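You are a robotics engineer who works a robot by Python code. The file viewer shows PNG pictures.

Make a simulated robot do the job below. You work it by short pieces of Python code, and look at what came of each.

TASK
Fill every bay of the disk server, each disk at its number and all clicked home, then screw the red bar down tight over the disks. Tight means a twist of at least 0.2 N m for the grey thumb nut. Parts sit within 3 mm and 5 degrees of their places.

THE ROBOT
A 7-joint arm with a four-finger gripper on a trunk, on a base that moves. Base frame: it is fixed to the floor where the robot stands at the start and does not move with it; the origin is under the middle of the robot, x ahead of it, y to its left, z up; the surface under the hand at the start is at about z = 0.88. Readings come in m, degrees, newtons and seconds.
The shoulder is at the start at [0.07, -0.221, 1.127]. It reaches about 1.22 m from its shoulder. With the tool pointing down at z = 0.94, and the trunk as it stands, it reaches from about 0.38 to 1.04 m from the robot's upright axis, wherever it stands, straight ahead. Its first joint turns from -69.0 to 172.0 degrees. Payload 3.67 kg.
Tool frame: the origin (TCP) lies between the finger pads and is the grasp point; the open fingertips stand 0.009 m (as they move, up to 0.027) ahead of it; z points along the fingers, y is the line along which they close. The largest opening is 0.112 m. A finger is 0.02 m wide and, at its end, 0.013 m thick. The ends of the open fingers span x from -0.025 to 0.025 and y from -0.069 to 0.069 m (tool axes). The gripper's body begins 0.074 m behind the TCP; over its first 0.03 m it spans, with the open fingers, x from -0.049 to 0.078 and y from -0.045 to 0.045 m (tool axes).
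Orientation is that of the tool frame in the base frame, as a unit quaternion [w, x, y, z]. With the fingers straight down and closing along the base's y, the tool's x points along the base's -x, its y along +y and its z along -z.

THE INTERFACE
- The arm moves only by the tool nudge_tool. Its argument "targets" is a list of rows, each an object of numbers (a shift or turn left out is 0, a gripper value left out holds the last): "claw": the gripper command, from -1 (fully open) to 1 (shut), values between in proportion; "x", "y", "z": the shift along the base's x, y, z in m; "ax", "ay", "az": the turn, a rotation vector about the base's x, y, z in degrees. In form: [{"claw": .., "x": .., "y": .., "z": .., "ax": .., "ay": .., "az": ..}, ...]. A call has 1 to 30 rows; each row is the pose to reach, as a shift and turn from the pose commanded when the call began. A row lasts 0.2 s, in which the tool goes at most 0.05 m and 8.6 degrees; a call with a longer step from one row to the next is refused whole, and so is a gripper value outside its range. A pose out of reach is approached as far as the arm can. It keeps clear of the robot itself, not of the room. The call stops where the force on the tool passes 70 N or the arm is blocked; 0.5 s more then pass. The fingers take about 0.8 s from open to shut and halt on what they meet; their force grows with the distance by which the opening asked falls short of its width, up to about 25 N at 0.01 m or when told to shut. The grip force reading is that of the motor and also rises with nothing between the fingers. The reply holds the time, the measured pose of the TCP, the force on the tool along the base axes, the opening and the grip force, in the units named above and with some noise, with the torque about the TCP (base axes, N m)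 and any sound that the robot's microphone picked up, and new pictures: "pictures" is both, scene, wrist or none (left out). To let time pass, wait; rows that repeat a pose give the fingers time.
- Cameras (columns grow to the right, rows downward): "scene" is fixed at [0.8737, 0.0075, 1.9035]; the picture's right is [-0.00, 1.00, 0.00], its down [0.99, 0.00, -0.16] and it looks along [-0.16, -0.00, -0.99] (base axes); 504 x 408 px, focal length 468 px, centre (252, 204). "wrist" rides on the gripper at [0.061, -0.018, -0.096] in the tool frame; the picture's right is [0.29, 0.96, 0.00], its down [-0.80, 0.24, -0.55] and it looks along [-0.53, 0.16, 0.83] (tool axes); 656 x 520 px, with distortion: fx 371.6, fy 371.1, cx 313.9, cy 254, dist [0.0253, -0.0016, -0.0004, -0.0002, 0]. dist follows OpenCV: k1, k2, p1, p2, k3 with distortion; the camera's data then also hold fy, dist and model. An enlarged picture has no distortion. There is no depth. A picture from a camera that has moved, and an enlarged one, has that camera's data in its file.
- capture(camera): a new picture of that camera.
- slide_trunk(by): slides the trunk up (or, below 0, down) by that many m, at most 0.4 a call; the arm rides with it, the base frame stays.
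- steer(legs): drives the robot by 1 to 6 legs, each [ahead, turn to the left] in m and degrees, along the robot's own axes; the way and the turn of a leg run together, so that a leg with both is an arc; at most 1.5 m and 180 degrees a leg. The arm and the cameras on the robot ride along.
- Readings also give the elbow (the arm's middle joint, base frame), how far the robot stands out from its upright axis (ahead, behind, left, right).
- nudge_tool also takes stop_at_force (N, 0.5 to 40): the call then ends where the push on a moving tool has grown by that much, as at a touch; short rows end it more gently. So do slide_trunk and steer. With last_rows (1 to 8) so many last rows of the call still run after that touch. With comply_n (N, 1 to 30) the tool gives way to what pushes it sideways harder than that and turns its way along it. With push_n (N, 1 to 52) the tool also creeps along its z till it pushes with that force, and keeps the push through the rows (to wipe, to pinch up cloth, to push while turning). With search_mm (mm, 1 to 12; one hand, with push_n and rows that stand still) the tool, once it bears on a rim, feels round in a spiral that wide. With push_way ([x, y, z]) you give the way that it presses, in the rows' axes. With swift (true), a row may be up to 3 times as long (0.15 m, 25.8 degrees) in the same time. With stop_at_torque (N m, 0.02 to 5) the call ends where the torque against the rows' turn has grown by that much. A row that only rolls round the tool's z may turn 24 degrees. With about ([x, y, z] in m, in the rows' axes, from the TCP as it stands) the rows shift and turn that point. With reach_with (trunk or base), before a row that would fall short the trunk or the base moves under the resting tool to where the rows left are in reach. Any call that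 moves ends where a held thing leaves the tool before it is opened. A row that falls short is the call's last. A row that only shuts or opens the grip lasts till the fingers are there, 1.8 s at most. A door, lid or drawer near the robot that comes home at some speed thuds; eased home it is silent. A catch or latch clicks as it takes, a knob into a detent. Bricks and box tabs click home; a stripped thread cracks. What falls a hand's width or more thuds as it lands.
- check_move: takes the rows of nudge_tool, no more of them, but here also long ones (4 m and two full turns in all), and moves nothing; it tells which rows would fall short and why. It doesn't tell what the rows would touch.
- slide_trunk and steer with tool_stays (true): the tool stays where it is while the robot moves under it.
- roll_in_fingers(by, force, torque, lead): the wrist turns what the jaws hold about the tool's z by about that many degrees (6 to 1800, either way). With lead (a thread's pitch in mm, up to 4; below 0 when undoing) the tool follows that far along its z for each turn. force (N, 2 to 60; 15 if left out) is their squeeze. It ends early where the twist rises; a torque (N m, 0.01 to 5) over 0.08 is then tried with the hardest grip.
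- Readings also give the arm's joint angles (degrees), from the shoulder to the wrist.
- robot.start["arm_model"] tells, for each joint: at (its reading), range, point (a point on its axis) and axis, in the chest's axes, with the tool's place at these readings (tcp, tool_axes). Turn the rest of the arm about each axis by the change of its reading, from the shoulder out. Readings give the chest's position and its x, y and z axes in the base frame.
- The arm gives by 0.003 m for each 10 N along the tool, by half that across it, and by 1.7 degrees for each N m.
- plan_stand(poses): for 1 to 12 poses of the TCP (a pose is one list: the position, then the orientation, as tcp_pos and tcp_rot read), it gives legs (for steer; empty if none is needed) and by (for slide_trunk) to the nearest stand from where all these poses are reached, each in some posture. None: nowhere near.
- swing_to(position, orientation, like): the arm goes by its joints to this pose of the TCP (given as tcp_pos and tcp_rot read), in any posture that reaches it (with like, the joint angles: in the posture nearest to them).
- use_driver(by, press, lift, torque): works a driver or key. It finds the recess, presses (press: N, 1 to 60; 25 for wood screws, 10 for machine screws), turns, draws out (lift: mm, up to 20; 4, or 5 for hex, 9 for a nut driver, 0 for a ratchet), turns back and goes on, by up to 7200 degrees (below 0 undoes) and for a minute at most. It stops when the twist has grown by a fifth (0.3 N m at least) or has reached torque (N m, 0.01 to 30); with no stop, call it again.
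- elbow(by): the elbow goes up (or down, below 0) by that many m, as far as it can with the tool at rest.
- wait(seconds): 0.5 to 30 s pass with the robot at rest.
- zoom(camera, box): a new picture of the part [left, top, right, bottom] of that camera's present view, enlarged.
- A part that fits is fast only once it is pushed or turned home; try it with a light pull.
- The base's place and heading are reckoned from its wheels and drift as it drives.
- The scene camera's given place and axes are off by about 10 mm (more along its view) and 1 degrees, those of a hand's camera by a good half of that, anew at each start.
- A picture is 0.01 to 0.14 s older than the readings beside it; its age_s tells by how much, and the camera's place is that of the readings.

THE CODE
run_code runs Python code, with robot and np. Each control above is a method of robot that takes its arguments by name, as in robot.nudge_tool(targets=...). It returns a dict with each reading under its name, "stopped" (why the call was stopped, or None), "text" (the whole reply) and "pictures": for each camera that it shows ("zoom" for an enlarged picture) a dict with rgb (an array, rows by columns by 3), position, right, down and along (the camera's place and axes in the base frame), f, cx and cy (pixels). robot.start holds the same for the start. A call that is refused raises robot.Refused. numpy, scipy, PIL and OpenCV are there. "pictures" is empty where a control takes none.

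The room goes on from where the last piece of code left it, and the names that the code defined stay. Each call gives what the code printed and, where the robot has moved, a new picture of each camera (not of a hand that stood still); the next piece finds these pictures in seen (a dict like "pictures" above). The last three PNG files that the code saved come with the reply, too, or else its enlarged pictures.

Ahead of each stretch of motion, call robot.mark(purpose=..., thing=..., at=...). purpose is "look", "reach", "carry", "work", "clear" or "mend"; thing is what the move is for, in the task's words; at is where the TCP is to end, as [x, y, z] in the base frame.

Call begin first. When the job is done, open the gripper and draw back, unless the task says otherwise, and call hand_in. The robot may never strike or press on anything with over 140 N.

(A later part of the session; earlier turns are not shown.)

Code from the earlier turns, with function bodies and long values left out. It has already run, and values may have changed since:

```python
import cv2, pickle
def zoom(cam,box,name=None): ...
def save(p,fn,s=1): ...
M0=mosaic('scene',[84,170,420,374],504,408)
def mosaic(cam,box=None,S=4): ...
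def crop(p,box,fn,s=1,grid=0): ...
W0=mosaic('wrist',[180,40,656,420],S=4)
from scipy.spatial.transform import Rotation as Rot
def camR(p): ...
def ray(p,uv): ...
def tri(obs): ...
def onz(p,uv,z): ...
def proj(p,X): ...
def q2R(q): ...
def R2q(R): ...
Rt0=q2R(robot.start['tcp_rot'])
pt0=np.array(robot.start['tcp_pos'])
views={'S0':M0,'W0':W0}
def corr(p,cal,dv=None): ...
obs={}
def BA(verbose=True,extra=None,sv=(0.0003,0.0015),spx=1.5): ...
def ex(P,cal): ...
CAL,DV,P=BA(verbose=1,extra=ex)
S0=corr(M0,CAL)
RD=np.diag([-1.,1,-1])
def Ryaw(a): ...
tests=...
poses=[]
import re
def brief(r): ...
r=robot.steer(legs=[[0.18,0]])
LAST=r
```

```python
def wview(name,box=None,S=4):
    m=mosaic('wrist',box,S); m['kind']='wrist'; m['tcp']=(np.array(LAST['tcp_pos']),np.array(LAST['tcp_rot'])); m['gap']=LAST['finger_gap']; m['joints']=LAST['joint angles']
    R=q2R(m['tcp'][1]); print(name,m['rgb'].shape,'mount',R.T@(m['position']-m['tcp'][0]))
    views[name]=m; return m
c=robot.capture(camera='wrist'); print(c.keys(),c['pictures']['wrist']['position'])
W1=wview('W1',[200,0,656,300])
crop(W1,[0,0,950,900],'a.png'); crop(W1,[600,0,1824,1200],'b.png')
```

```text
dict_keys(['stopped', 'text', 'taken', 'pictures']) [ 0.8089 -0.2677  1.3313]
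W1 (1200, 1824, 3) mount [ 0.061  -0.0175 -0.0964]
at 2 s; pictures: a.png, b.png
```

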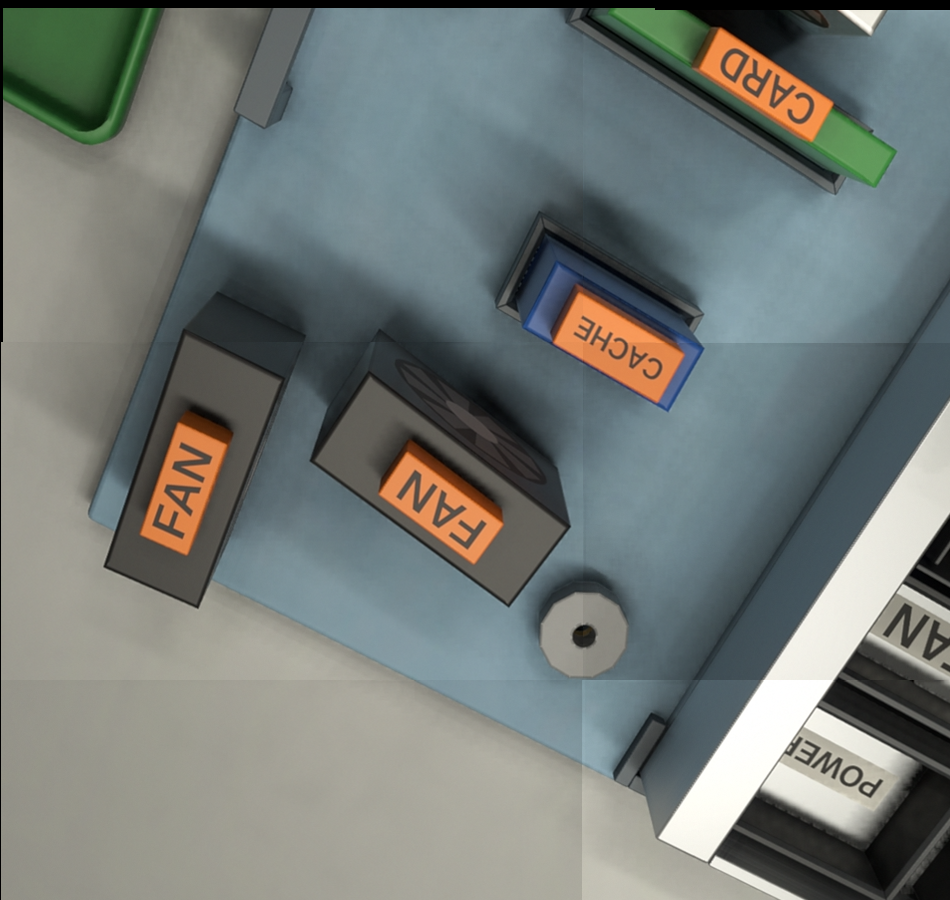

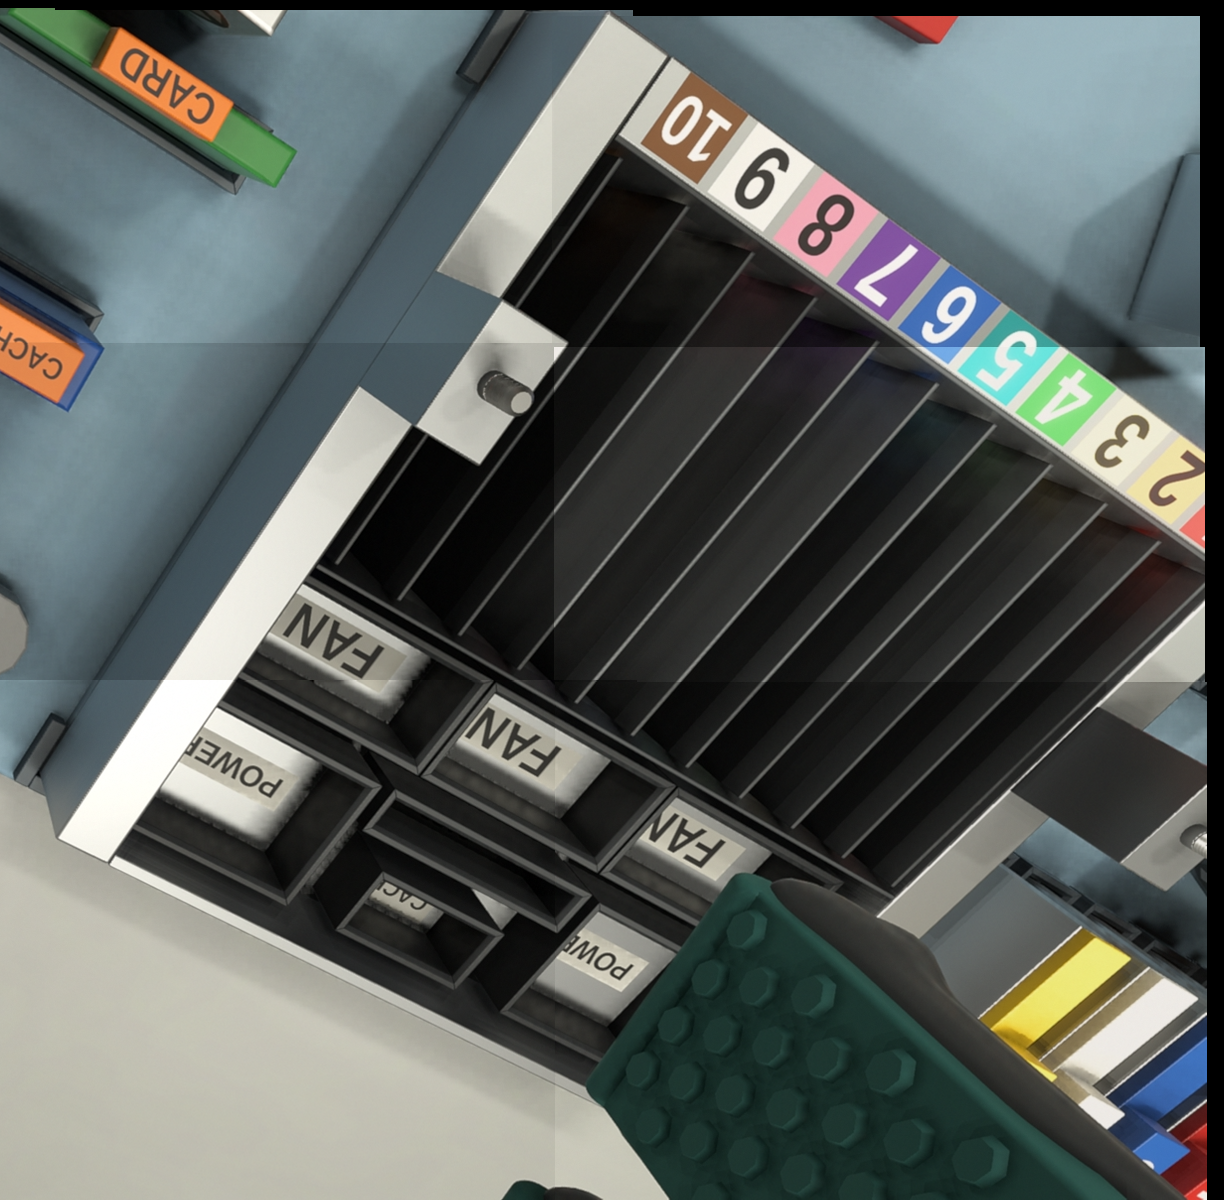

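```python
def gam(p,g=0.55):
    q=dict(p); q['rgb']=(255*(p['rgb']/255.)**g).astype(np.uint8); return q
crop(gam(M0),[600,660,1000,1060],'a.png',s=2.5,grid=50)
crop(gam(M0),[900,700,1300,1100],'b.png',s=2.5,grid=50)
crop(gam(W1),[700,540,1500,1100],'c.png',s=1.5,grid=50)
```

```text
at 2 s; pictures: a.png, b.png, c.png
```

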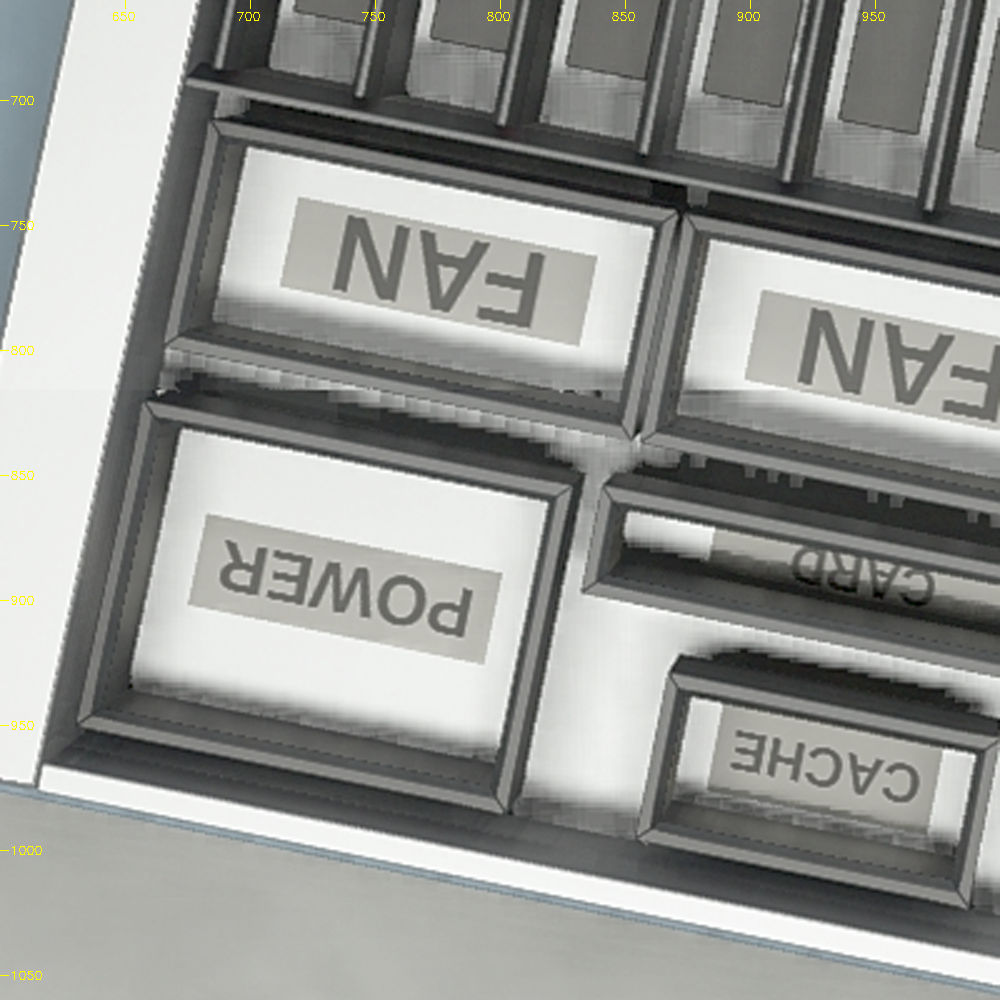

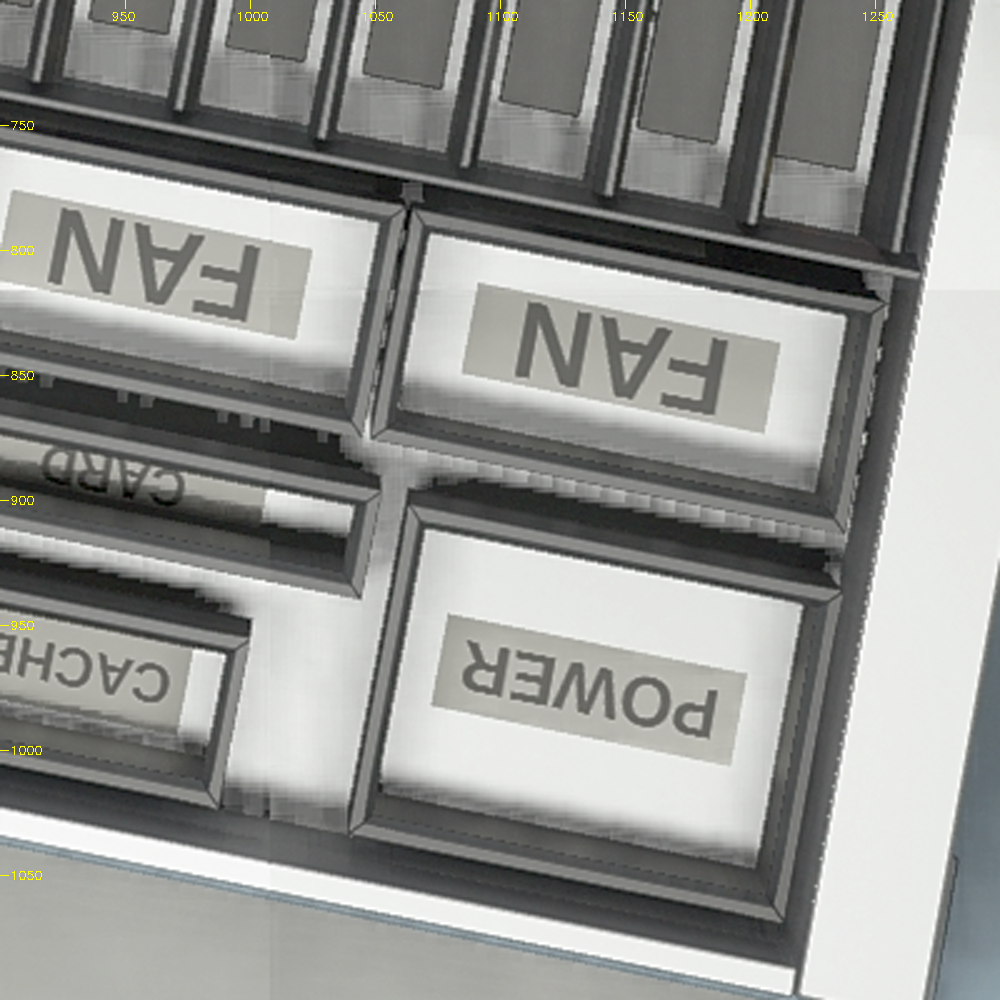

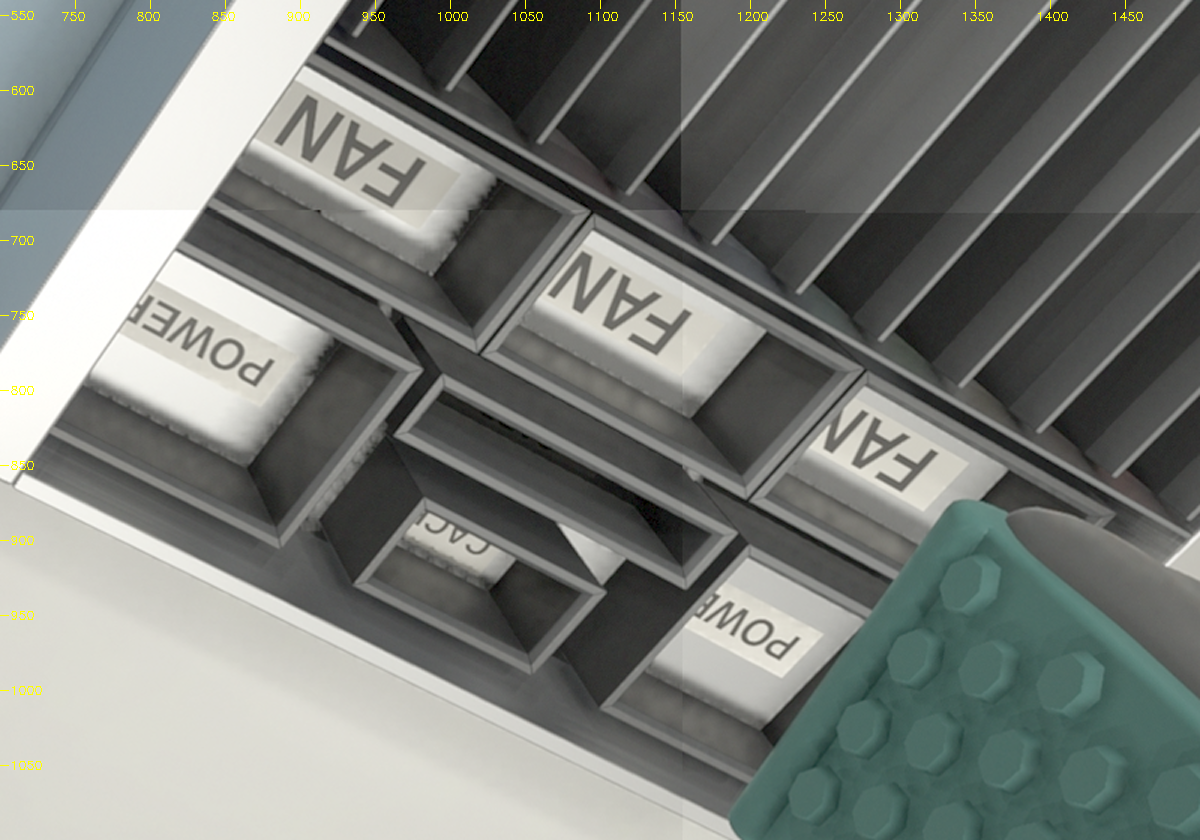

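```python
def add(view,d,off=(0,0),s=1):
    for k,uv in d.items(): obs.setdefault(k,{})[view]=(off[0]+uv[0]/s,off[1]+uv[1]/s)
add('W1',dict(fA1=(182,333),fA2=(281,378),fA3=(198,607),fA4=(104,567),mat=(88,518),nutB=(583.5,636),sv1=(1210,14),sv2=(657,838),sv3=(710,863),postL1=(1100,300),postL2=(1167,343),postL3=(1079,464),postL4=(1013,425),studL=(1120.5,402),
 fB1=(369,372),fB2=(570,526),fB3=(509,606),fB4=(310,460),ca1=(556,262),ca2=(703,349),ca3=(668,411),ca4=(521,327),cah1=(577,287),cah2=(686,351),cah3=(659,404),cah4=(552,341),card2=(896,151),card3=(877,187),cdh1=(718,28),cdh2=(834,103),cdh3=(813,141),cdh4=(697,66),fAh3=(187,556),fAh4=(140,538),fBh3=(474,564),fBh4=(378,495)))
add('S0',dict(fB1=(247,674),fB2=(408,733),fB3=(383,802),fB4=(222,743),ca1=(357,576),ca4=(348,621),cah1=(362,585),cah3=(441,634),cah4=(357,619),card2=(535,454),card3=(531,477),cdh1=(396,424),cdh3=(474,464),cdh4=(392,450),postL3=(684,577),fAh4=(104,819),fAh3=(139,823),fBh4=(261,741),fBh3=(339,770)))
add('W0',dict(fB3=(407,976),fB4=(242,885),fB2=(449,924),cah3=(513,855),cah4=(423,818),cdh3=(611,709),cdh4=(518,666),card3=(669,715),fAh4=(105,947),fAh3=(141,959),fBh4=(292,920),fBh3=(374,964)))
add('S0',dict(FL1=(215,119),FL2=(679,212),FL3=(632,439),FL4=(163,345),FM1=(688,213),FM4=(641,440),PL1=(146,401),PL2=(573,486),PL3=(506,812),PL4=(77,723),CD1=(606,486),CD4=(583,592),CA1=(674,672),CA4=(638,839),d0=(220,66),d1=(361,97),d2=(502,125),d3=(645,155),d4=(787,182)),(600,660),2.5)
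add('S0',dict(FM2=(406,208),FM3=(361,437),FR1=(414,210),FR2=(884,305),FR3=(843,533),FR4=(371,438),CD2=(380,492),CD3=(360,597),PR1=(412,505),PR2=(841,594),PR3=(783,921),PR4=(350,832),CA2=(249,642),CA3=(218,807),d5=(180,110),d6=(322,139),d7=(466,166),d8=(609,196),d9=(752,224),d10=(898,253)),(900,700),2.5)
add('W1',dict(FL2=(590,212),FL3=(476,352),FM1=(595,216),FM2=(863,371),FM3=(746,499),FM4=(481,355),FR1=(867,374),FR2=(1115,516),FR4=(750,502),PL2=(422,369),PL3=(279,547),CD1=(445,377),CD2=(738,534),CD3=(685,589),CD4=(394,435),CA1=(425,499),CA2=(606,593),CA3=(531,673),CA4=(353,585),PR1=(750,547),PR4=(600,708),
 d0=(356,36),d1=(449,90),d2=(540,143),d3=(629,194),d4=(715,244),d5=(800,292),d6=(882,340),d7=(962,386),d8=(1040,432),d9=(1116,477),d10=(1190,520)),(700,540),1.5)
add('W0',dict(CD1=(372,671),CD2=(543,745),CD3=(521,769),CD4=(350,697),CA1=(370,728),CA2=(474,771),CA3=(438,808),CA4=(335,766),PL2=(361,668),PL3=(293,750),PR4=(477,823),PR3=(604,873),FM3=(545,727),FM4=(394,661)),(450,400))
del obs['pAh1']
levels=[['barhL','barhR','bc1','bc2','bc3','bc4'],['nutA','nutB'],['pA1','pA2','pA3','pA4','powB_tl','powB_tr'],['postL1','postL2','postL3','postL4'],['sv1','sv2','sv3'],['fA1','fA2','fA3','fA4','fB1','fB2','fB3','fB4'],['fAh3','fAh4','fBh3','fBh4'],
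 ['FL2','FL3','FM1','FM2','FM3','FM4','FR1','FR2','FR4'],['PL2','PL3','PR1','PR3','PR4'],['CD1','CD2','CD3','CD4'],['CA1','CA2','CA3','CA4'],['d%d'%i for i in range(11)],['ca1','ca4'],['cah1','cah3','cah4'],['cdh1','cdh3','cdh4'],['card2','card3','card4']]
CAL,DV,P=BA(verbose=True,sv=(0.001,0.002))
```

```text
cost 42.52818568744879 cal [ -4.6058  -5.7077 -29.4303] [-0.3433 -0.591  -0.0191] [0.9692 0.1582 3.1161] [-0.0808 -0.0086 -0.2166]
sd [4.5761 4.6725 6.838 ] [0.2354 0.21   0.2876] [3.6514 3.7928 4.1886] [0.1877 0.2067 0.2522]
W0 [0.3439 0.5212 0.5199] [ 0.0385 -0.0714  0.0396]
W1 [-0.2559 -0.4242 -0.6853] [-0.0479  0.0609 -0.0261]
barhL [ 0.7039 -0.254   0.9072] {'S0': [-0.2, 0.4], 'W0': [0.2, -0.2]}
barhR [ 0.7275 -0.0288  0.9072] {'S0': [0.3, -0.2], 'W0': [-0.3, -0.0]}
bc1 [ 0.6909 -0.2617  0.9071] {'S0': [0.2, -0.5], 'W0': [-0.2, 0.3]}
bc2 [ 0.7147 -0.2639  0.9071] {'S0': [-0.3, -0.2], 'W0': [0.2, 0.2]}
bc3 [ 0.7167 -0.019   0.9072] {'S0': [0.1, 1.0], 'W0': [0.1, -0.7]}
bc4 [ 0.7402 -0.0208  0.9071] {'S0': [-0.0, -0.9], 'W0': [-0.2, 0.7]}
nutA [ 0.7894 -0.2701  0.9143] {'S0': [-0.1, 0.1], 'W0': [0.1, -0.1]}
nutB [ 0.9394 -0.1907  0.9143] {'S0': [0.1, -0.1], 'W0': [-0.2, 0.0], 'W1': [0.1, 0.0]}
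pA1 [ 0.7386 -0.2291  0.9655] {'S0': [-0.0, -0.0], 'W0': [0.0, 0.0]}
pA2 [ 0.751  -0.1776  0.9655] {'S0': [0.1, 0.6], 'W0': [0.0, -0.5]}
pA3 [ 0.7878 -0.186   0.9655] {'S0': [-1.2, 0.0], 'W0': [0.9, 0.3]}
pA4 [ 0.7748 -0.2383  0.9655] {'S0': [-0.7, 0.5], 'W0': [0.6, -0.2]}
pAh3 [ 0.7728 -0.1951  0.9768] {'S0': [-0.7, 0.5], 'W0': [0.6, -0.2]}
studL [ 0.8325 -0.1212  1.0107] {'S0': [0.0, -0.3], 'W0': [0.0, -0.0], 'W1': [-0.1, 0.2]}
postL1 [ 0.8175 -0.127   0.9925] {'S0': [0.7, 0.1], 'W0': [-2.7, -2.0], 'W1': [1.3, 0.9]}
postL2 [ 0.8205 -0.1098  0.9923] {'S0': [-0.3, 0.3], 'W0': [1.0, 1.1], 'W1': [-0.5, -0.8]}
postL4 [ 0.8446 -0.1322  0.9924] {'S0': [-0.0, -0.3], 'W0': [-0.9, -0.8], 'W1': [0.6, 0.8]}
sv1 [ 0.7628 -0.116   0.9496] {'S0': [-0.2, 0.8], 'W0': [1.0, 0.5], 'W1': [-0.5, -0.7]}
sv2 [ 0.9777 -0.1576  0.9496] {'S0': [-0.8, 0.3], 'W0': [0.7, 0.3], 'W1': [0.1, -0.2]}
sv3 [ 0.9806 -0.1403  0.9497] {'S0': [0.7, 0.4], 'W0': [-0.6, -0.0], 'W1': [0.0, -0.5]}
fA1 [ 0.8846 -0.3104  0.9598] {'S0': [0.7, 0.8], 'W0': [-0.8, 0.4], 'W1': [0.3, -0.8]}
fA2 [ 0.8875 -0.2866  0.9598] {'S0': [-0.5, 0.7], 'W0': [0.3, -0.3], 'W1': [0.2, -0.2]}
fA3 [ 0.9463 -0.2945  0.9599] {'S0': [-0.1, 0.4], 'W0': [0.4, -0.7], 'W1': [-0.1, 0.1]}
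fA4 [ 0.9431 -0.3188  0.9598] {'S0': [-0.0, -0.4], 'W0': [0.1, 0.4], 'W1': [-0.2, 0.0]}
mat [ 0.9529 -0.3343  0.8978] {'S0': [1.0, -0.2], 'W0': [-0.6, 0.1], 'W1': [-0.3, 0.0]}
card4 [ 0.7992 -0.2381  0.9587] {'S0': [-1.1, -0.6], 'W0': [0.7, 0.7]}
powB_tl [0.741  0.057  0.9655] {'S0': [-0.2, 1.1], 'W0': [0.4, -0.7]}
powB_tr [0.7206 0.1062 0.9655] {'S0': [-0.3, 0.3], 'W0': [0.3, 0.0]}
postL3 [ 0.8477 -0.1147  0.9923] {'W1': [0.1, 0.6], 'S0': [-0.5, -0.8]}
fB1 [ 0.8804 -0.2676  0.9598] {'W1': [-0.6, -0.1], 'S0': [0.8, -0.1]}
fB2 [ 0.9    -0.2117  0.9598] {'W1': [-0.8, -0.6], 'S0': [0.5, -0.4], 'W0': [0.4, 1.4]}
fB3 [ 0.9232 -0.2195  0.9598] {'W1': [0.5, -0.1], 'S0': [0.1, -0.1], 'W0': [-0.8, 0.3]}
fB4 [ 0.9036 -0.2757  0.9598] {'W1': [0.7, 0.9], 'S0': [-0.8, -0.5], 'W0': [-0.3, -0.7]}
ca1 [ 0.847  -0.2329  0.9522] {'W1': [-0.4, -0.4], 'S0': [0.8, 0.4]}
ca4 [ 0.8622 -0.2361  0.9522] {'W1': [0.5, 0.3], 'S0': [-0.9, -0.2]}
cah1 [ 0.8495 -0.228   0.9641] {'W1': [-1.3, 0.8], 'S0': [1.5, -2.2]}
cah3 [ 0.8668 -0.2012  0.964 ] {'W1': [1.4, -0.0], 'S0': [-1.2, 0.1], 'W0': [-0.7, 0.4]}
cah4 [ 0.8615 -0.2297  0.9641] {'W1': [-0.7, 0.8], 'S0': [0.4, -0.7], 'W0': [0.4, -0.8]}
card2 [ 0.8049 -0.1707  0.9589] {'W1': [-1.0, -0.5], 'S0': [2.0, 0.2]}
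card3 [ 0.8123 -0.1716  0.9588] {'W1': [-1.2, -0.7], 'S0': [2.6, -1.5], 'W0': [-0.4, 1.8]}
cdh1 [ 0.7959 -0.2172  0.9709] {'W1': [-0.1, -0.6], 'S0': [0.5, 1.2]}
cdh3 [ 0.8086 -0.1905  0.9708] {'W1': [0.8, 1.3], 'S0': [-1.4, -1.5], 'W0': [-0.3, -0.5]}
cdh4 [ 0.8035 -0.2185  0.9709] {'W1': [0.4, 1.9], 'S0': [-0.3, -2.7], 'W0': [-0.8, -1.1]}
fAh3 [ 0.9301 -0.2986  0.9725] {'W1': [-0.8, -0.5], 'S0': [-0.6, 0.9], 'W0': [2.1, -0.2]}
fAh4 [ 0.929  -0.3101  0.9725] {'W1': [-0.6, -1.1], 'S0': [0.5, 1.3], 'W0': [0.6, 0.1]}
fBh3 [ 0.912  -0.232   0.9724] {'W1': [1.6, -0.1], 'S0': [-0.3, -0.3], 'W0': [-1.9, 0.7]}
fBh4 [ 0.903  -0.2586  0.9724] {'W1': [0.1, -1.3], 'S0': [0.1, 1.0], 'W0': [-0.0, 0.9]}
FL2 [ 0.9045 -0.0549  0.9338] {'S0': [-0.0, 0.2], 'W1': [0.0, -0.1]}
FL3 [ 0.9357 -0.0612  0.9338] {'S0': [-0.3, 0.5], 'W1': [0.4, -0.2]}
FM1 [ 0.9048 -0.0536  0.9338] {'S0': [-0.0, 0.7], 'W1': [0.2, -0.5]}
FM4 [ 0.9358 -0.0599  0.9337] {'S0': [-0.1, 0.4], 'W1': [0.9, -0.8], 'W0': [-0.8, 0.9]}
PL2 [ 0.942  -0.0693  0.9334] {'S0': [-0.2, 0.2], 'W1': [0.0, -0.2], 'W0': [0.3, 0.2]}
PL3 [ 0.986  -0.078   0.9335] {'S0': [-0.2, 0.1], 'W1': [0.5, 0.7], 'W0': [-0.4, -1.0]}
CD1 [ 0.942  -0.0647  0.9338] {'S0': [-0.4, 0.3], 'W1': [-0.7, -0.8], 'W0': [1.4, 0.8]}
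CD4 [ 0.9562 -0.0678  0.9338] {'S0': [-0.6, -0.4], 'W1': [0.6, -0.1], 'W0': [-0.3, 1.2]}
CA1 [ 0.9673 -0.0551  0.9336] {'S0': [-0.7, 0.7], 'W1': [0.6, 0.2], 'W0': [0.2, -0.8]}
CA4 [ 0.9895 -0.0598  0.9336] {'S0': [-0.4, -0.1], 'W1': [0.3, 0.1], 'W0': [0.0, 0.2]}
d0 [ 0.8844 -0.1175  0.9498] {'S0': [0.3, 0.4], 'W1': [-0.1, -0.3]}
d1 [ 0.8883 -0.0979  0.9498] {'S0': [0.3, -0.4], 'W1': [-0.3, 0.2]}
d2 [ 0.8921 -0.0783  0.9498] {'S0': [0.5, -0.3], 'W1': [-0.4, 0.0]}
d3 [ 0.8959 -0.0586  0.9498] {'S0': [0.3, -0.9], 'W1': [-0.4, 0.5]}
d4 [ 0.8997 -0.039   0.9498] {'S0': [0.2, -0.5], 'W1': [-0.3, 0.3]}
FM2 [0.9176 0.0119 0.9338] {'S0': [-0.1, 0.6], 'W1': [0.2, -0.4]}
FM3 [0.9486 0.0056 0.9338] {'S0': [0.0, 0.0], 'W1': [-0.3, -0.4], 'W0': [0.4, 0.5]}
FR1 [0.9179 0.013  0.9338] {'S0': [-0.1, 0.7], 'W1': [0.2, -0.5]}
FR2 [0.9305 0.0784 0.9338] {'S0': [0.1, 0.3], 'W1': [-0.0, -0.3]}
FR4 [0.9489 0.007  0.9338] {'S0': [-0.2, 0.5], 'W1': [0.3, -0.4]}
CD2 [0.9561 0.0085 0.934 ] {'S0': [0.5, 0.4], 'W1': [-0.4, 0.1], 'W0': [0.1, -1.1]}
CD3 [0.9703 0.0057 0.9339] {'S0': [0.4, 0.4], 'W1': [1.3, -0.2], 'W0': [-2.2, -0.4]}
PR1 [0.958  0.0128 0.9335] {'S0': [0.1, 0.6], 'W1': [0.1, -0.6]}
PR3 [1.0132 0.0637 0.9334] {'S0': [0.0, -0.3], 'W0': [-0.1, 0.4]}
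PR4 [1.0017 0.004  0.9335] {'S0': [-0.4, 0.1], 'W1': [-0.4, -0.0], 'W0': [0.9, 0.0]}
CA2 [ 0.9762 -0.0096  0.9337] {'S0': [0.6, -0.2], 'W1': [-0.6, 0.2], 'W0': [0.1, -0.5]}
CA3 [ 0.9983 -0.0141  0.9336] {'S0': [-0.3, -0.4], 'W1': [0.2, 0.9], 'W0': [0.1, -0.5]}
d5 [ 0.9033 -0.0193  0.9498] {'S0': [0.2, -0.8], 'W1': [-0.3, 0.5]}
d6 [0.9071 0.0003 0.9498] {'S0': [0.3, -0.8], 'W1': [-0.4, 0.4]}
d7 [0.9108 0.02   0.9497] {'S0': [-0.0, -0.5], 'W1': [-0.1, 0.4]}
d8 [0.9147 0.0397 0.9498] {'S0': [0.1, -0.7], 'W1': [-0.2, 0.5]}
d9 [0.9186 0.0593 0.9498] {'S0': [0.2, -0.3], 'W1': [-0.2, 0.1]}
d10 [0.9224 0.0791 0.9497] {'S0': [-0.3, -0.3], 'W1': [0.2, 0.4]}
at 2 s; pictures: none, as the robot has not moved
```

```python
from scipy.spatial.transform import Slerp
CMD={'p':np.array([0.8699,-0.2497,1.2350]),'R':RD.copy(),'claw':-1.0}
LOG=[]
def claw_of(gap): return float(np.clip(1-gap/0.056,-1,1))
def rows_from(poses):
    rows=[]
    for p,R,c in poses:
        d=np.asarray(p)-CMD['p']; rv=np.degrees(Rot.from_matrix(R@CMD['R'].T).as_rotvec())
        row=dict(x=float(d[0]),y=float(d[1]),z=float(d[2]),ax=float(rv[0]),ay=float(rv[1]),az=float(rv[2]))
        if c is not None: row['claw']=float(c)
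        rows.append(row)
    return rows
def run(poses,show=True,**kw):
    global LAST
    rows=rows_from(poses)
    r=robot.nudge_tool(targets=rows,**kw); LAST=r
    cs=[c for _,_,c in poses if c is not None]
    if cs: CMD['claw']=cs[-1]
    if r['stopped'] is None and not any(k in kw for k in('push_n','comply_n','search_mm')):
        CMD['p']=np.array(poses[-1][0],float); CMD['R']=poses[-1][1].copy()
    else:
        CMD['p']=np.array(r['tcp_pos']); CMD['R']=q2R(r['tcp_rot'])
    LOG.append((CMD['p'].copy(),CMD['R'].copy(),{k:v for k,v in r.items() if k!='pictures'}))
    if show:
        brief(r); print('    meas-cmd mm',(np.array(r['tcp_pos'])-CMD['p'])*1000,'deg',np.degrees(Rot.from_matrix(q2R(r['tcp_rot'])@CMD['R'].T).as_rotvec()))
    return r
def yaw_of(R): return np.degrees(np.arctan2(-R[0,1],R[1,1]))
def line(p1,R1,claw=None,step=0.04,astep=8.0,p0=None,R0=None,ease=True,n=None):
    p0=CMD['p'] if p0 is None else np.asarray(p0); R0=CMD['R'] if R0 is None else R0
    p1=np.asarray(p1,float); rv=Rot.from_matrix(R1@R0.T).as_rotvec()
    k=1.3 if ease else 1
    if n is None: n=int(max(1,np.ceil(k*np.linalg.norm(p1-p0)/step),np.ceil(k*np.degrees(np.linalg.norm(rv))/astep)))
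    out=[]
    for i in range(1,n+1):
        t=i/n; s=0.5*t+0.5*(3*t*t-2*t**3) if ease else t
        out.append((p0+s*(p1-p0),Rot.from_rotvec(rv*s).as_matrix()@R0,claw))
    return out
def rect(ks):
    A=np.array([P[k] for k in ks]); c=A.mean(0)
    e1=(A[1]-A[0]+A[2]-A[3])/2; e2=(A[3]-A[0]+A[2]-A[1])/2
    return c,np.linalg.norm(e1),np.linalg.norm(e2),np.degrees(np.arctan2(e1[1],e1[0])),np.degrees(np.arctan2(e2[1],e2[0]))
print(rect(['fA1','fA2','fA3','fA4']))
cA=rect(['fA1','fA2','fA3','fA4'])[0]
robot.mark(purpose='reach',thing='fan',at=[cA[0],cA[1],0.99])
r=run(line([cA[0],cA[1],1.045],Ryaw(-7.7),claw_of(0.034),step=0.045))
```

```text
(array([ 0.9154, -0.3026,  0.9598]), np.float64(0.02426665795405444), np.float64(0.05920998527690762), np.float64(82.77595657836937), np.float64(-7.898996409865814))
t 3.8 pos [ 0.9162 -0.3035  1.0432] q [-0.002  0.068  0.998  0.001] F [0.4, -0.7, 0.6] M [-0.02, -0.03, 0.02] gap 0.0345 gf 0.2 stop None
    joints allow a turn about the tool's z of: [100.0, -220.0]
    meas-cmd mm [ 0.8476 -0.9241 -1.8   ] deg [ 0.1297  0.2209 -0.0958]
at 4 s; pictures: scene, wrist
```

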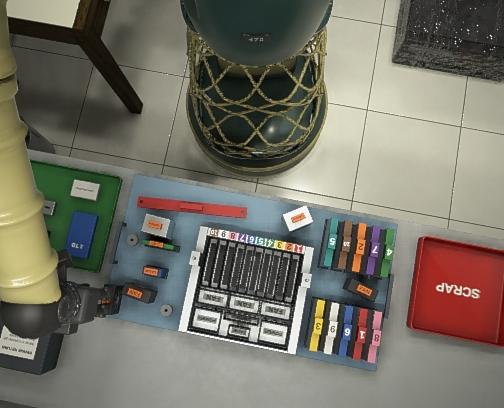

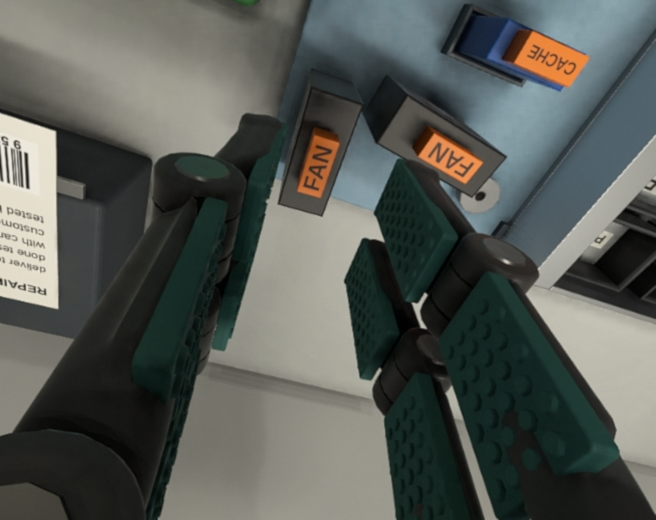

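```python
print(LAST['text'])
W2=wview('W2',[130,0,656,400],S=3)
print('cam-based tcp',W2['position']-q2R(LAST['tcp_rot'])@np.array([0.061,-0.018,-0.096]))
crop(W2,[400,0,1450,720],'a.png',grid=100); crop(gam(W2,0.7),[0,300,1300,1200],'b.png',grid=100)
zs=mosaic('scene',[20,250,160,360],S=6); save(zs,'c.png')
```

```text
clock: 3.8
tcp_pos: [0.9162, -0.3035, 1.0432]
tcp_rot: [-0.002, 0.068, 0.998, 0.001]
force: [0.4, -0.7, 0.6]
moment: [-0.02, -0.03, 0.02]
finger_gap: 0.0345
gripper_force: 0.2
joint angles: [150.4, 5.9, -3.9, 102.0, -4.1, -48.2, 4.1]
elbow: [0.5356, -0.2783, 1.5585]
joints allow a turn about the tool's z of: [100.0, -220.0]
trunk travel left (down, up): [-0.575, 0.265]
robot x, y, heading: [0.1826, 0.0, -0.0]
stands out: [0.795, 0.28, 0.3, 0.35]
chest position: [0.1789, 0.0004, 1.1273]
chest axes: [[1.0, -0.0019, -0.0001], [0.0019, 1.0, -0.0001], [0.0001, 0.0001, 1.0]]
W2 (1200, 1578, 3) mount [ 0.061  -0.0194 -0.0964]
cam-based tcp [ 0.916  -0.3049  1.0436]
at 4 s; pictures: a.png, b.png, c.png
```

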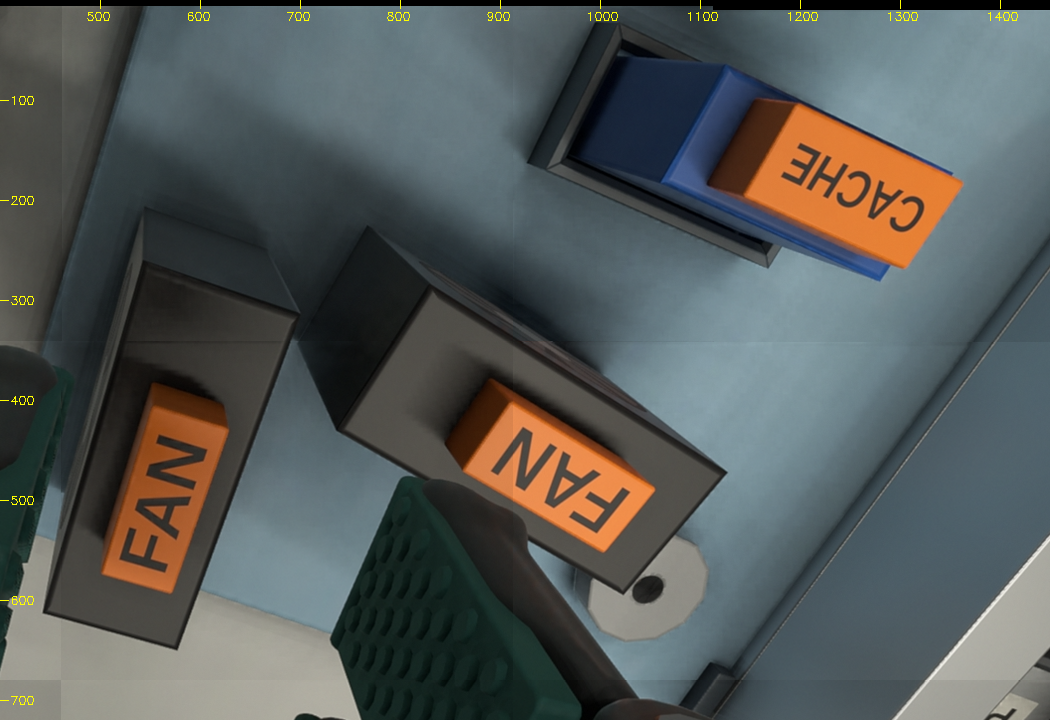

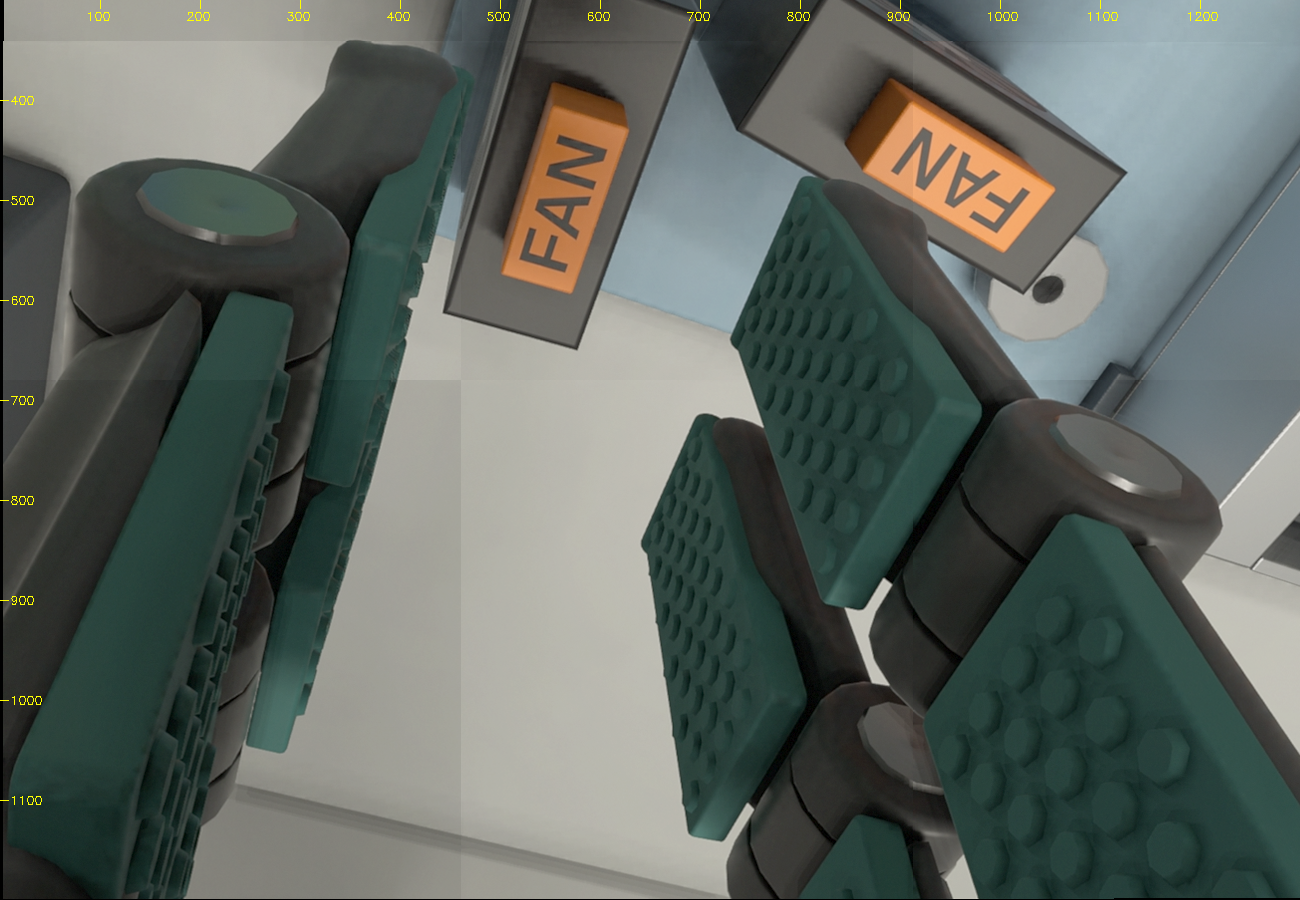

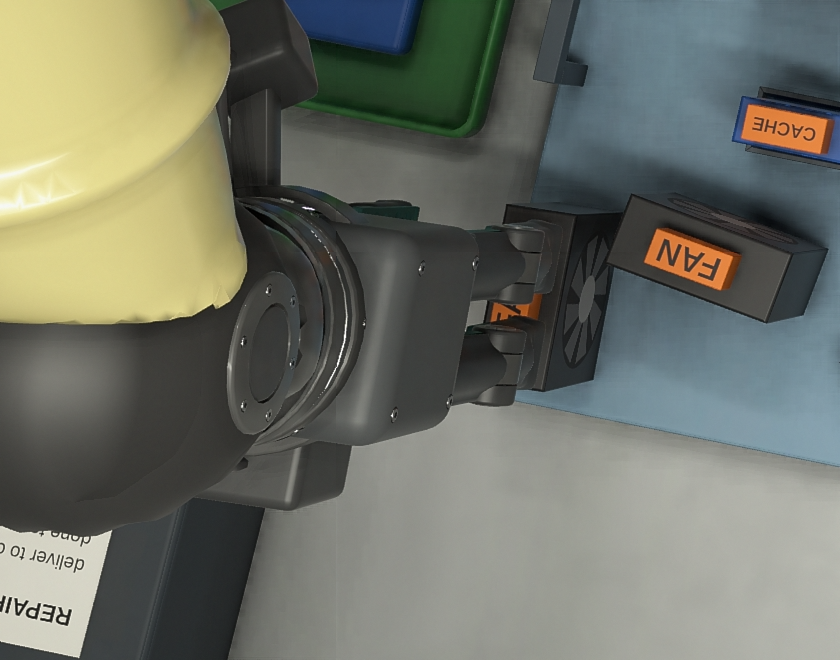

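```python
add('W2',dict(fA1=(143,262),fA2=(299,315),fA3=(178,650),fA4=(43,612),fAh3=(171,593),fAh4=(102,574),fAh2=(228,429),fB1=(431,287),fB2=(727,473),fB3=(624,594),fB4=(336,430),fBh3=(605,553),fBh4=(463,472),fBh2=(655,490),nutB=(648.5,589),ca1=(724,65),ca4=(664,181),cah1=(797,102),cah2=(963,183),cah3=(904,268),cah4=(745,195),ca3=(880,281),fA1b=(145,207),fB1b=(369,226)),(400,0))
add('W1',dict(fA1b=(218,291),fB1b=(380,330),fAh2=(231,433),fBh2=(503,524)))
add('W0',dict(fA1b=(176,710),fB1b=(307,735)))
levels+= [['fA1b','fB1b','mat']]
CAL,DV,P=BA(verbose=1,sv=(0.0007,0.002))
for k in ['mat','fA1b','fB1b','fA1','fA2','fA3','fA4','fAh2','fAh3','fAh4','fBh2','FM1','d5','studL']: print(k,P[k],{v:np.round(proj(corr(views[v],CAL,DV.get(v)),P[k])-uv,1).tolist() for v,uv in obs[k].items()})
MP=np.array([0.061,-0.018,-0.096]); MR=Rt0.T@camR(W0)
def toolcam(p,cal=None):
    cal=CAL if cal is None else cal
    q=dict(p); R=MR@Rot.from_rotvec(cal[9:12]).as_matrix(); q.update(position=MP+MR@cal[6:9],right=R[:,0],down=R[:,1],along=R[:,2]); return q
def onplane(p,uv,ax,val):
    o,d=ray(p,uv); return o+d*(val-o[ax])/d[ax]
T2=toolcam(W2); T0=toolcam(W0)
print(T2['position'])
for uv,y in [((803,478),1),((731,641),1),((700,715),1),((641,843),1)]: print('W2',onplane(T2,uv,1,y*0.01725)*1000)
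print('left x=25',onplane(T2,(470,370),0,0.025)*1000,'right x=25',onplane(T2,(803,478),0,0.025)*1000)
for uv in [(1418,712),(1266,930),(1198,1020),(1080,1197)]: print('W0',onplane(T0,uv,1,0.056)*1000)
```

```text
cost 77.13914696566528 cal [ -3.8607  -5.2929 -30.8865] [-0.3567 -0.6353 -0.0636] [ 0.1811 -0.0406  2.9918] [-0.2446  0.0607 -0.3158]
sd [4.2918 4.4421 5.0067] [0.2091 0.2006 0.2197] [3.313  3.5896 4.0667] [0.1586 0.1651 0.2065]
W0 [0.1808 0.3333 0.2782] [ 0.0465 -0.0606 -0.0104]
W1 [-0.0005 -0.2753 -0.3313] [-0.0693  0.0923 -0.0648]
W2 [-0.1413 -0.0168 -0.0222] [ 0.0108 -0.0514  0.1046]
mat [ 0.9532 -0.3339  0.9011] {'S0': [0.2, -2.2], 'W0': [-1.0, 3.5], 'W1': [0.2, -0.1]}
fA1b [ 0.8855 -0.3108  0.9013] {'W2': [0.2, -0.0], 'W1': [-0.7, 0.8], 'W0': [0.5, -1.2]}
fB1b [ 0.882  -0.2678  0.9014] {'W2': [-0.7, 0.6], 'W1': [-0.2, -0.2], 'W0': [1.7, -1.1]}
fA1 [ 0.8854 -0.3108  0.9598] {'S0': [0.7, -0.1], 'W0': [-0.9, -0.3], 'W1': [0.5, -2.7], 'W2': [0.1, 1.6]}
fA2 [ 0.8887 -0.2867  0.9599] {'S0': [0.2, 0.8], 'W0': [1.0, 0.2], 'W1': [1.3, -0.1], 'W2': [-1.4, -0.4]}
fA3 [ 0.9477 -0.2947  0.9599] {'S0': [0.2, 1.0], 'W0': [0.5, -0.2], 'W1': [0.1, 0.5], 'W2': [-0.4, -0.9]}
fA4 [ 0.9444 -0.3192  0.9597] {'S0': [-0.1, -0.3], 'W0': [-0.2, 0.3], 'W1': [-0.4, -0.5], 'W2': [0.4, 0.3]}
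fAh2 [ 0.9042 -0.2947  0.9692] {'W2': [0.7, -2.6], 'W1': [-1.7, 10.9]}
fAh3 [ 0.9313 -0.2989  0.9725] {'W1': [-0.5, -1.0], 'S0': [-0.5, 0.8], 'W0': [2.2, -0.2], 'W2': [-0.2, 0.4]}
fAh4 [ 0.93   -0.3104  0.9725] {'W1': [-0.1, -2.4], 'S0': [0.8, 0.6], 'W0': [0.8, -0.4], 'W2': [-0.4, 1.3]}
fBh2 [ 0.9023 -0.2288  0.9725] {'W2': [-0.0, 0.0], 'W1': [0.0, -0.0]}
FM1 [ 0.9058 -0.0536  0.934 ] {'S0': [-0.1, 0.7], 'W1': [0.3, -0.5]}
d5 [ 0.9042 -0.0192  0.9499] {'S0': [0.1, -0.8], 'W1': [-0.3, 0.5]}
studL [ 0.8333 -0.1213  1.0105] {'S0': [0.0, -0.5], 'W0': [0.1, -0.0], 'W1': [-0.2, 0.3]}
[ 0.0595 -0.0174 -0.0935]
W2 [30.5127 17.25   13.4314]
W2 [11.7559 17.25   13.2334]
W2 [ 2.4402 17.25   12.5787]
W2 [-16.945   17.25    13.2076]
left x=25 [ 25.     -16.6416  35.3865] right x=25 [25.     23.8313 33.7634]
W0 [30.3043 56.     -1.383 ]
W0 [10.8157 56.     -1.8731]
W0 [ 1.1938 56.     -1.6035]
W0 [-18.8037  56.      -2.6354]
at 4 s; pictures: none, as the robot has not moved
```

```python
def undist(p,S=4,box=(0,0,656,520)):
    K=np.array([[p['f'],0,p['cx']-0.5],[0,p['fy'],p['cy']-0.5],[0,0,1]])
    l,t,r,b=box; F=p['f']*S; CX=(p['cx']-l)*S; CY=(p['cy']-t)*S
    K2=np.array([[F,0,CX-0.5],[0,F,CY-0.5],[0,0,1]])
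    m1,m2=cv2.initUndistortRectifyMap(K,np.array(p['dist']),None,K2,(int((r-l)*S),int((b-t)*S)),cv2.CV_32FC1)
    q=dict(p); q.update(rgb=cv2.remap(p['rgb'],m1,m2,cv2.INTER_CUBIC),f=F,cx=CX,cy=CY,kind='wrist'); return q
U0=undist(robot.start['pictures']['wrist'],4)
crop(gam(U0),[0,250,700,1500],'a.png',grid=100)
crop(gam(U0),[1700,800,2624,1950],'b.png',grid=100)
crop(gam(W2),[300,320,1020,1160],'c.png',s=1.4,grid=50)
```

```text
at 4 s; pictures: a.png, b.png, c.png
```

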